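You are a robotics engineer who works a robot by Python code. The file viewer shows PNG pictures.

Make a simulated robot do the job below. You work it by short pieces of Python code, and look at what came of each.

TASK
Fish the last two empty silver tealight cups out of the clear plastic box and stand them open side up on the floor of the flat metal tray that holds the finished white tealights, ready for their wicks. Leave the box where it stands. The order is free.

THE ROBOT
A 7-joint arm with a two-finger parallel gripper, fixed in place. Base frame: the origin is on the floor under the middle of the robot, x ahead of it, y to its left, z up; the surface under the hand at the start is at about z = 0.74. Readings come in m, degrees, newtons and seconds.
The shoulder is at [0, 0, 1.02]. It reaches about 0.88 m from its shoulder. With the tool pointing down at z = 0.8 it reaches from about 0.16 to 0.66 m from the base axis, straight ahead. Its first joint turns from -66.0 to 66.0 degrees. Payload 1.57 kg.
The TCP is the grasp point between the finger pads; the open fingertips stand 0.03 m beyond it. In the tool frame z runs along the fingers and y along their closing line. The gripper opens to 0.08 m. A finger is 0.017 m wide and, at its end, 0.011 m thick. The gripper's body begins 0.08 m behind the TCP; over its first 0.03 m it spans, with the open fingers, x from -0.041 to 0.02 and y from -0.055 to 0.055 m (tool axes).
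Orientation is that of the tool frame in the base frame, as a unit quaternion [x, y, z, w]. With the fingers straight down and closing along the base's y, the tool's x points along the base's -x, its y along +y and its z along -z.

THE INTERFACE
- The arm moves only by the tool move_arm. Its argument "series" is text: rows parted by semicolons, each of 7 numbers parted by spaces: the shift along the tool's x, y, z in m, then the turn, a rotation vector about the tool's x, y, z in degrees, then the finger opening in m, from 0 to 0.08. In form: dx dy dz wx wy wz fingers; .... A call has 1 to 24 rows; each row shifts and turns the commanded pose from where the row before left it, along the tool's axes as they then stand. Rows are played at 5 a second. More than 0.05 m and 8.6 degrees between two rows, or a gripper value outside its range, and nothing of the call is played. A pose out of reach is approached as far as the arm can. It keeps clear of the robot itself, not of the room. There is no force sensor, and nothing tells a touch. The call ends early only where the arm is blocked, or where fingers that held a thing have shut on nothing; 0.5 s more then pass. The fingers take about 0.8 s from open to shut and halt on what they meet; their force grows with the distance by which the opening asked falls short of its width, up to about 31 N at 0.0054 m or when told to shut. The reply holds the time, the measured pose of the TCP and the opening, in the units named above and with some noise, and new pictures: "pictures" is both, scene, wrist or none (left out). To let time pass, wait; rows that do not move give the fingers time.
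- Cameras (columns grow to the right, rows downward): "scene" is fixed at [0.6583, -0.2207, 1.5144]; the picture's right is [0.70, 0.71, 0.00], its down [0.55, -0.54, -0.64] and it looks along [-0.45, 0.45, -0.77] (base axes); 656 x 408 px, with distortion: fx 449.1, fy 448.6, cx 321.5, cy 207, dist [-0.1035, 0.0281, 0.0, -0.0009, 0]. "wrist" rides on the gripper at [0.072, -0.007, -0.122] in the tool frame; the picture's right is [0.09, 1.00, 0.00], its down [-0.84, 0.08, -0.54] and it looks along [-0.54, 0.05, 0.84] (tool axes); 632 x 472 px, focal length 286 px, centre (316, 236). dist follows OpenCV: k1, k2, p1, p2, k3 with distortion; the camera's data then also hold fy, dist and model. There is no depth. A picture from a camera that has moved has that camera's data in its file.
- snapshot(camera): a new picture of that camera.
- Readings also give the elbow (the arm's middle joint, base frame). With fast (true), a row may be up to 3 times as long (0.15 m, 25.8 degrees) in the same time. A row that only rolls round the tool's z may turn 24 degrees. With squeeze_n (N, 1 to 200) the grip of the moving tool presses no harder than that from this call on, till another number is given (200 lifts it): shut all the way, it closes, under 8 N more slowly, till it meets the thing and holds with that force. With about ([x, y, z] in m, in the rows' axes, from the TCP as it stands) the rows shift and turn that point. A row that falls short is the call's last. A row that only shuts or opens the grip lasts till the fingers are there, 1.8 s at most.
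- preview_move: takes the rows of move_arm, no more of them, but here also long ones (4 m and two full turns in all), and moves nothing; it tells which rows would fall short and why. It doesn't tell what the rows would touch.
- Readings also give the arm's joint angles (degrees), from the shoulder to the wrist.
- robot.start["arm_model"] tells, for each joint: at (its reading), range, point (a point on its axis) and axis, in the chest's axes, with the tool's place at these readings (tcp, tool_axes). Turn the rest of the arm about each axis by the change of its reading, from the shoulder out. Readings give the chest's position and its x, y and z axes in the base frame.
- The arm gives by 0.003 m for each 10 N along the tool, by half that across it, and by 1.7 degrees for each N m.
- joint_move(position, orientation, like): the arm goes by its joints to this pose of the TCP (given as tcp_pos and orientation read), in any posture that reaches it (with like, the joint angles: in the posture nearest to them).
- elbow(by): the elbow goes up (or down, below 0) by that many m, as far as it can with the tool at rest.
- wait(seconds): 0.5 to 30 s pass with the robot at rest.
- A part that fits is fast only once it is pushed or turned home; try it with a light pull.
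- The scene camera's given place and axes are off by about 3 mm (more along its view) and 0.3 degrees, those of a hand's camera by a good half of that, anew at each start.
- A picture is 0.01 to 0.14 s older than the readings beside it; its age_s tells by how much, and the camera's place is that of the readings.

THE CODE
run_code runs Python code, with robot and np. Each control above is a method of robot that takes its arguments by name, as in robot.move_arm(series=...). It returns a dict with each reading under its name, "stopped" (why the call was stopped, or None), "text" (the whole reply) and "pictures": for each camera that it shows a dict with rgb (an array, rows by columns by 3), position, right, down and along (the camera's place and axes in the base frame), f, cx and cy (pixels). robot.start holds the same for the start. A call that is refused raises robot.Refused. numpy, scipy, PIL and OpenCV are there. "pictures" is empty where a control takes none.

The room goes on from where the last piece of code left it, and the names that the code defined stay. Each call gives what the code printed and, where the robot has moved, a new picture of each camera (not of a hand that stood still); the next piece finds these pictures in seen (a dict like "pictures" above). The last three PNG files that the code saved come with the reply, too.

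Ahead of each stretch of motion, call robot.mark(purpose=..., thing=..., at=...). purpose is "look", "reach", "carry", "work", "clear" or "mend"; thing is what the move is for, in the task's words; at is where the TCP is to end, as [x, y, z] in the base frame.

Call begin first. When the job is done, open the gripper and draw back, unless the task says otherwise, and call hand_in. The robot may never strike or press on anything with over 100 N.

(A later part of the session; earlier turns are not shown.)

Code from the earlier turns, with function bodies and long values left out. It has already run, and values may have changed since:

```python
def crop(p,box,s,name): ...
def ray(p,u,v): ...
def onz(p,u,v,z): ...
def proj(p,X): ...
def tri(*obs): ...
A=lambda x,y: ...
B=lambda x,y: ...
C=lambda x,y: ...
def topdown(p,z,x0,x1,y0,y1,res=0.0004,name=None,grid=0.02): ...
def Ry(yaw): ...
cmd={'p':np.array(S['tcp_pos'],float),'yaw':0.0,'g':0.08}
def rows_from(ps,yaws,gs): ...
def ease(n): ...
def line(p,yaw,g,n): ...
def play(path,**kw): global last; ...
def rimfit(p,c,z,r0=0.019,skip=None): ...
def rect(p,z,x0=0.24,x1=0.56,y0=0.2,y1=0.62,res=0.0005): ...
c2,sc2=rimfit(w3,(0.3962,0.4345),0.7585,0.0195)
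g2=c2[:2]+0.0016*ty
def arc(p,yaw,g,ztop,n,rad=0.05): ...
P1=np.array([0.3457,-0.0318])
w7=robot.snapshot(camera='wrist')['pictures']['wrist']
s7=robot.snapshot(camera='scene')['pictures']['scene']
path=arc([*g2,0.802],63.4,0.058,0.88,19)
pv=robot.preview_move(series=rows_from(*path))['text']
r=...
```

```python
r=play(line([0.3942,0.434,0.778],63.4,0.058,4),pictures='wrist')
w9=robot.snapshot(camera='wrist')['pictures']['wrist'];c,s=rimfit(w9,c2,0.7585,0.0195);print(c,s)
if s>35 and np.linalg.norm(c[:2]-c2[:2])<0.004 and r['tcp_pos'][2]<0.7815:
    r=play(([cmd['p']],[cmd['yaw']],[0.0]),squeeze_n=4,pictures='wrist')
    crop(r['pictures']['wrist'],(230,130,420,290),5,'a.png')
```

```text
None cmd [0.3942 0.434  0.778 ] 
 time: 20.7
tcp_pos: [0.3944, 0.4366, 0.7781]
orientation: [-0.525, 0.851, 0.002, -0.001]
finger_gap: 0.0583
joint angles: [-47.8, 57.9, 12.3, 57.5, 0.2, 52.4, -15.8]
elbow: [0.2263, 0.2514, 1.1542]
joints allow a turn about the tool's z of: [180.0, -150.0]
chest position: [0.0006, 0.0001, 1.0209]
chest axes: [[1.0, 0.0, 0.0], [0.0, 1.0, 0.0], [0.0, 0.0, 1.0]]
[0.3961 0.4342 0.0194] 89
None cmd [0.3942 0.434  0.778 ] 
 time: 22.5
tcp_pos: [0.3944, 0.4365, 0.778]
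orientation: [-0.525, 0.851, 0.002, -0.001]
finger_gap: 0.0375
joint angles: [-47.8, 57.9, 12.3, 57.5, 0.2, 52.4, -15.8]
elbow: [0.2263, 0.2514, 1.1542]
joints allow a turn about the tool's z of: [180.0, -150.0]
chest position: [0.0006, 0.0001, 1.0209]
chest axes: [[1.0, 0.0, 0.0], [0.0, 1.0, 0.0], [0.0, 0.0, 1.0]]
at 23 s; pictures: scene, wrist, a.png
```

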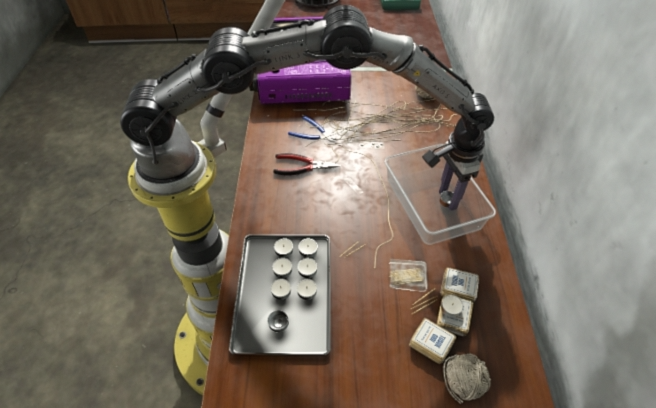

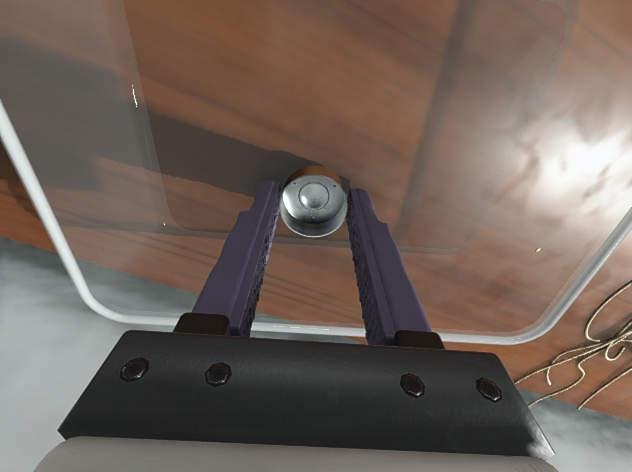

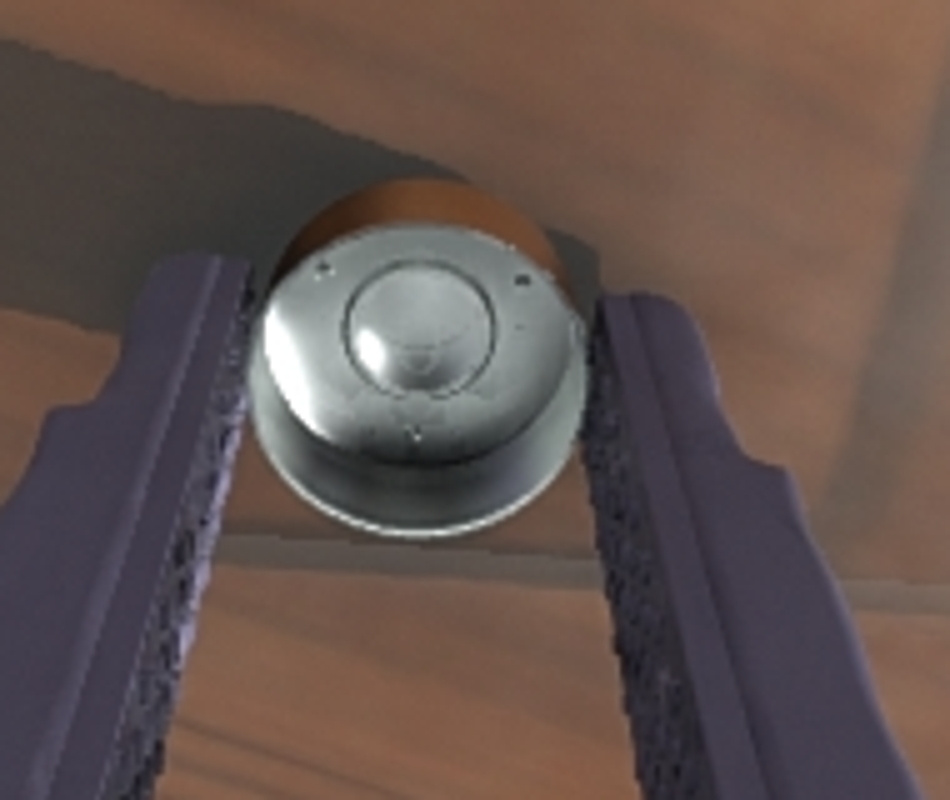

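```python
P2=np.array([0.3815,0.004])
path=arc([*P2,0.80],45,0.0,0.88,18)
pv=robot.preview_move(series=rows_from(*path))['text'];print(pv)
if 'every row is in reach' in pv:
    robot.mark(purpose='carry',thing='second empty silver tealight cup',at=[*map(float,P2),0.777])
    r=play(path,pictures='wrist')
    w10=robot.snapshot(camera='wrist')['pictures']['wrist']
    topdown(w10,0.758,0.24,0.48,-0.15,0.15,res=0.0003,name='b.png')
```

```text
every row is in reach
None cmd [0.3815 0.004  0.8   ] 
 time: 26.4
tcp_pos: [0.3826, 0.0051, 0.8006]
orientation: [-0.384, 0.923, -0.001, -0.001]
finger_gap: 0.0374
joint angles: [-0.8, 24.1, 29.2, 103.1, -0.4, 23.6, -43.9]
elbow: [0.242, 0.0025, 1.275]
joints allow a turn about the tool's z of: [210.0, -120.0]
chest position: [0.0006, 0.0001, 1.0209]
chest axes: [[1.0, 0.0, 0.0], [0.0, 1.0, 0.0], [0.0, 0.0, 1.0]]
at 26 s; pictures: scene, wrist, b.png
```

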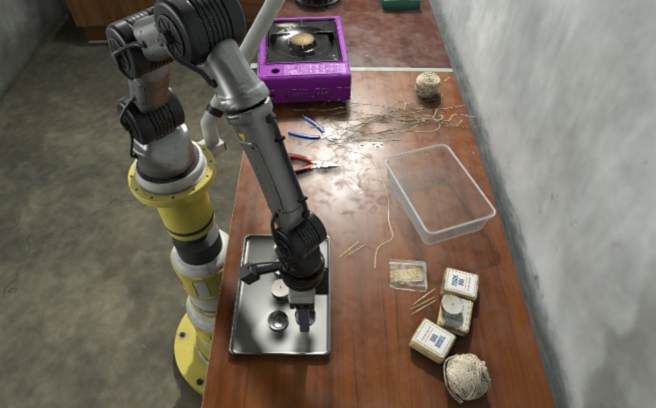

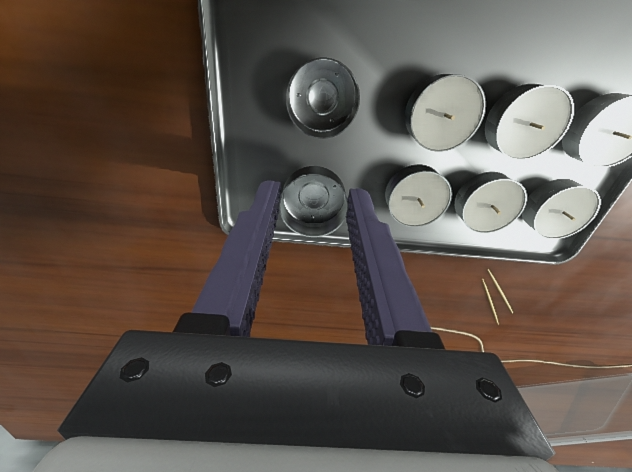

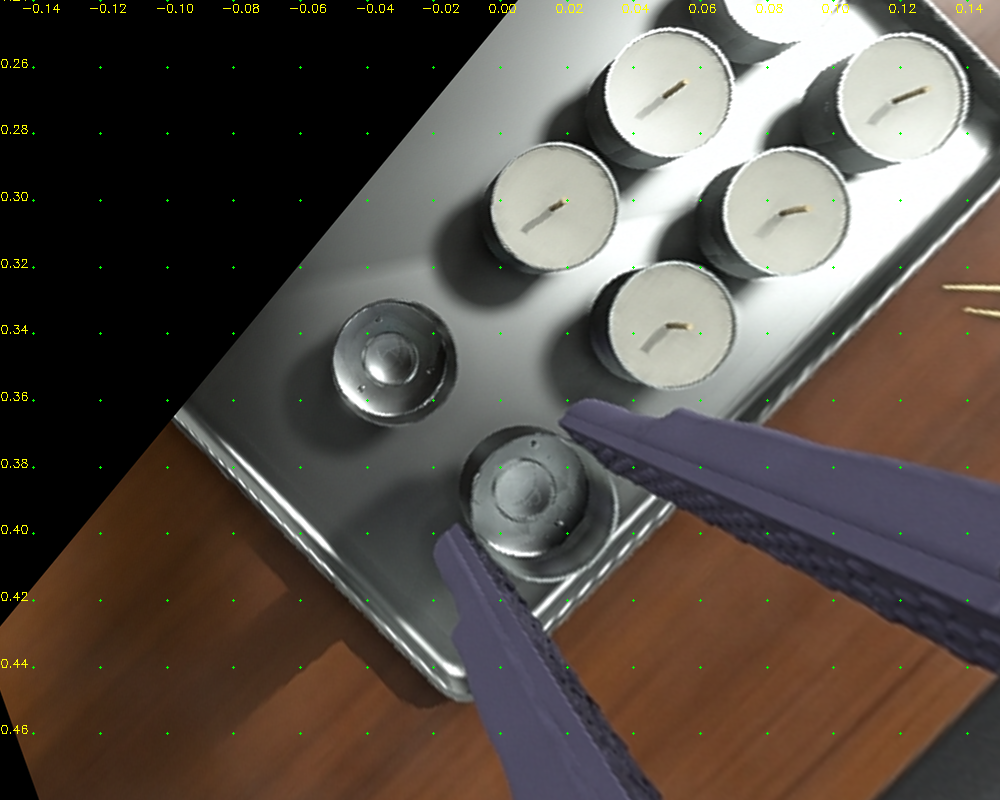

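```python
r=play(line([*P2,0.7773],45,0.0,4),pictures='wrist');crop(r['pictures']['wrist'],(230,130,420,290),4,'a.png')
if r['tcp_pos'][2]<0.7815 and r['stopped'] is None:
    robot.mark(purpose='clear',thing='second empty silver tealight cup',at=[*map(float,P2),0.92])
    r=play(([cmd['p']],[45],[0.052]))
    path=line([*P2,0.92],45,0.08,8);path[2][:3]=[0.052]*3
    r=play(path,pictures='both')
    w11=robot.snapshot(camera='wrist')['pictures']['wrist']
    topdown(w11,0.758,0.24,0.48,-0.15,0.15,res=0.0003,name='b.png')
    crop(r['pictures']['scene'],(215,130,510,400),4,'c.png')
```

```text
None cmd [0.3815 0.004  0.7773] 
 time: 27.5
tcp_pos: [0.3804, 0.0041, 0.7783]
orientation: [-0.384, 0.923, -0.001, -0.001]
finger_gap: 0.0374
joint angles: [-0.8, 26.5, 30.8, 102.2, -0.5, 20.6, -43.8]
elbow: [0.2524, 0.0064, 1.2618]
joints allow a turn about the tool's z of: [210.0, -120.0]
chest position: [0.0006, 0.0001, 1.0209]
chest axes: [[1.0, 0.0, 0.0], [0.0, 1.0, 0.0], [0.0, 0.0, 1.0]]
None cmd [0.3815 0.004  0.7773] 
 time: 28.1
tcp_pos: [0.3804, 0.0041, 0.7782]
orientation: [-0.384, 0.923, -0.001, -0.001]
finger_gap: 0.0523
joint angles: [-0.8, 26.5, 30.8, 102.2, -0.5, 20.6, -43.9]
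elbow: [0.2524, 0.0064, 1.2618]
joints allow a turn about the tool's z of: [210.0, -120.0]
chest position: [0.0006, 0.0001, 1.0209]
chest axes: [[1.0, 0.0, 0.0], [0.0, 1.0, 0.0], [0.0, 0.0, 1.0]]
None cmd [0.3815 0.004  0.92  ] 
 time: 30.1
tcp_pos: [0.3812, 0.0057, 0.9203]
orientation: [-0.384, 0.924, -0.002, 0.0]
finger_gap: 0.0801
joint angles: [-1.0, 12.5, 21.1, 104.4, -0.3, 41.8, -44.0]
elbow: [0.166, 0.0029, 1.3355]
joints allow a turn about the tool's z of: [210.0, -120.0]
chest position: [0.0006, 0.0001, 1.0209]
chest axes: [[1.0, 0.0, 0.0], [0.0, 1.0, 0.0], [0.0, 0.0, 1.0]]
at 30 s; pictures: scene, wrist, a.png, b.png, c.png
```

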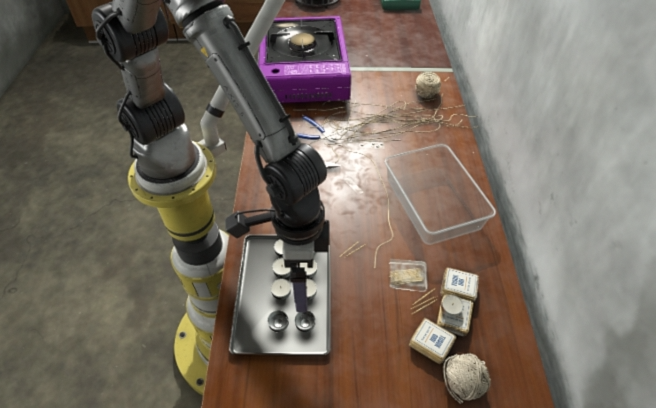

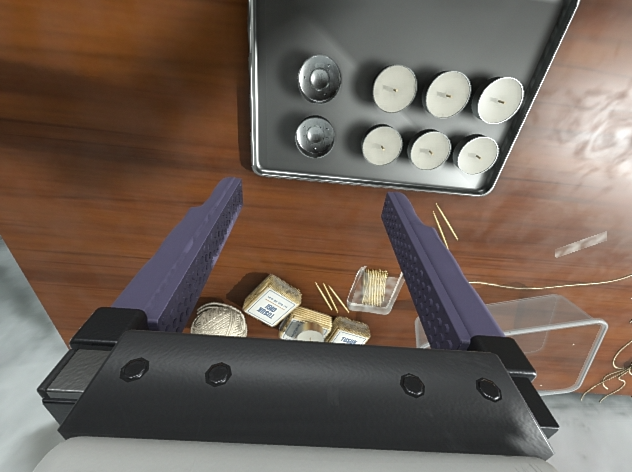

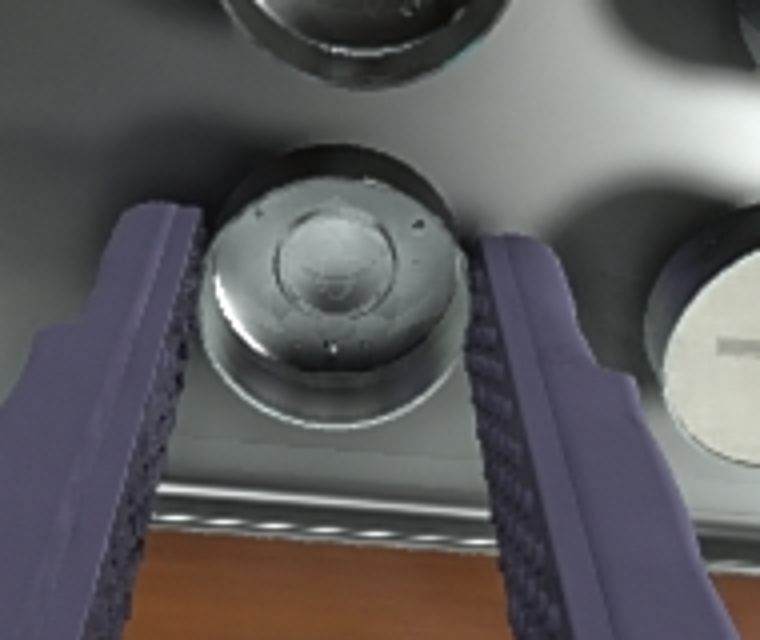

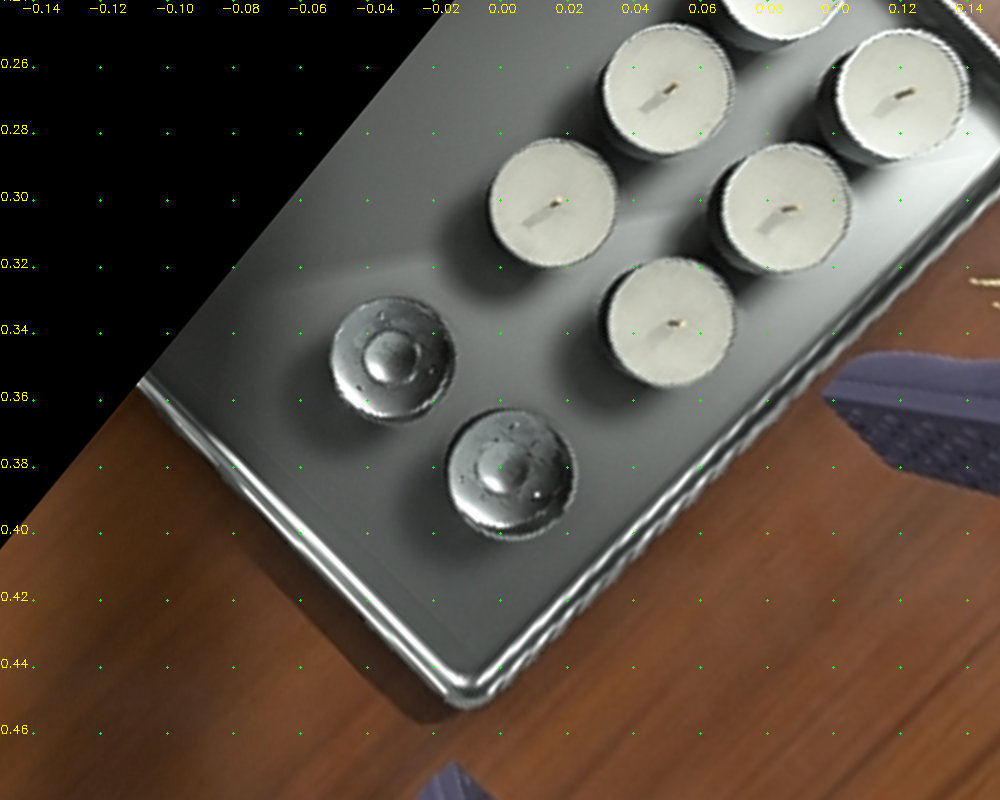

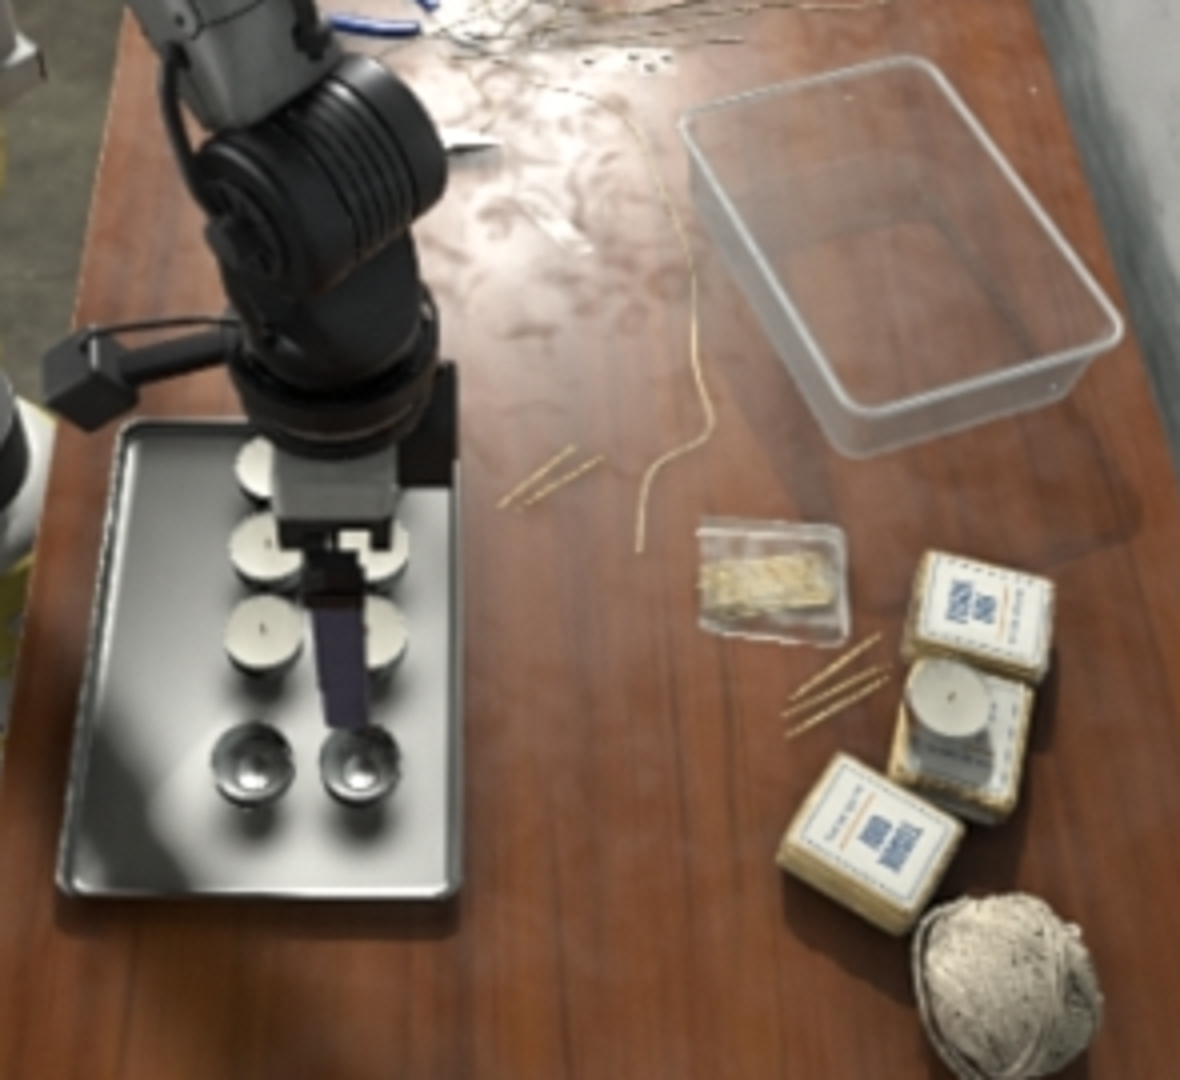

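Request:
hand_in()

```text
Handed in.
```

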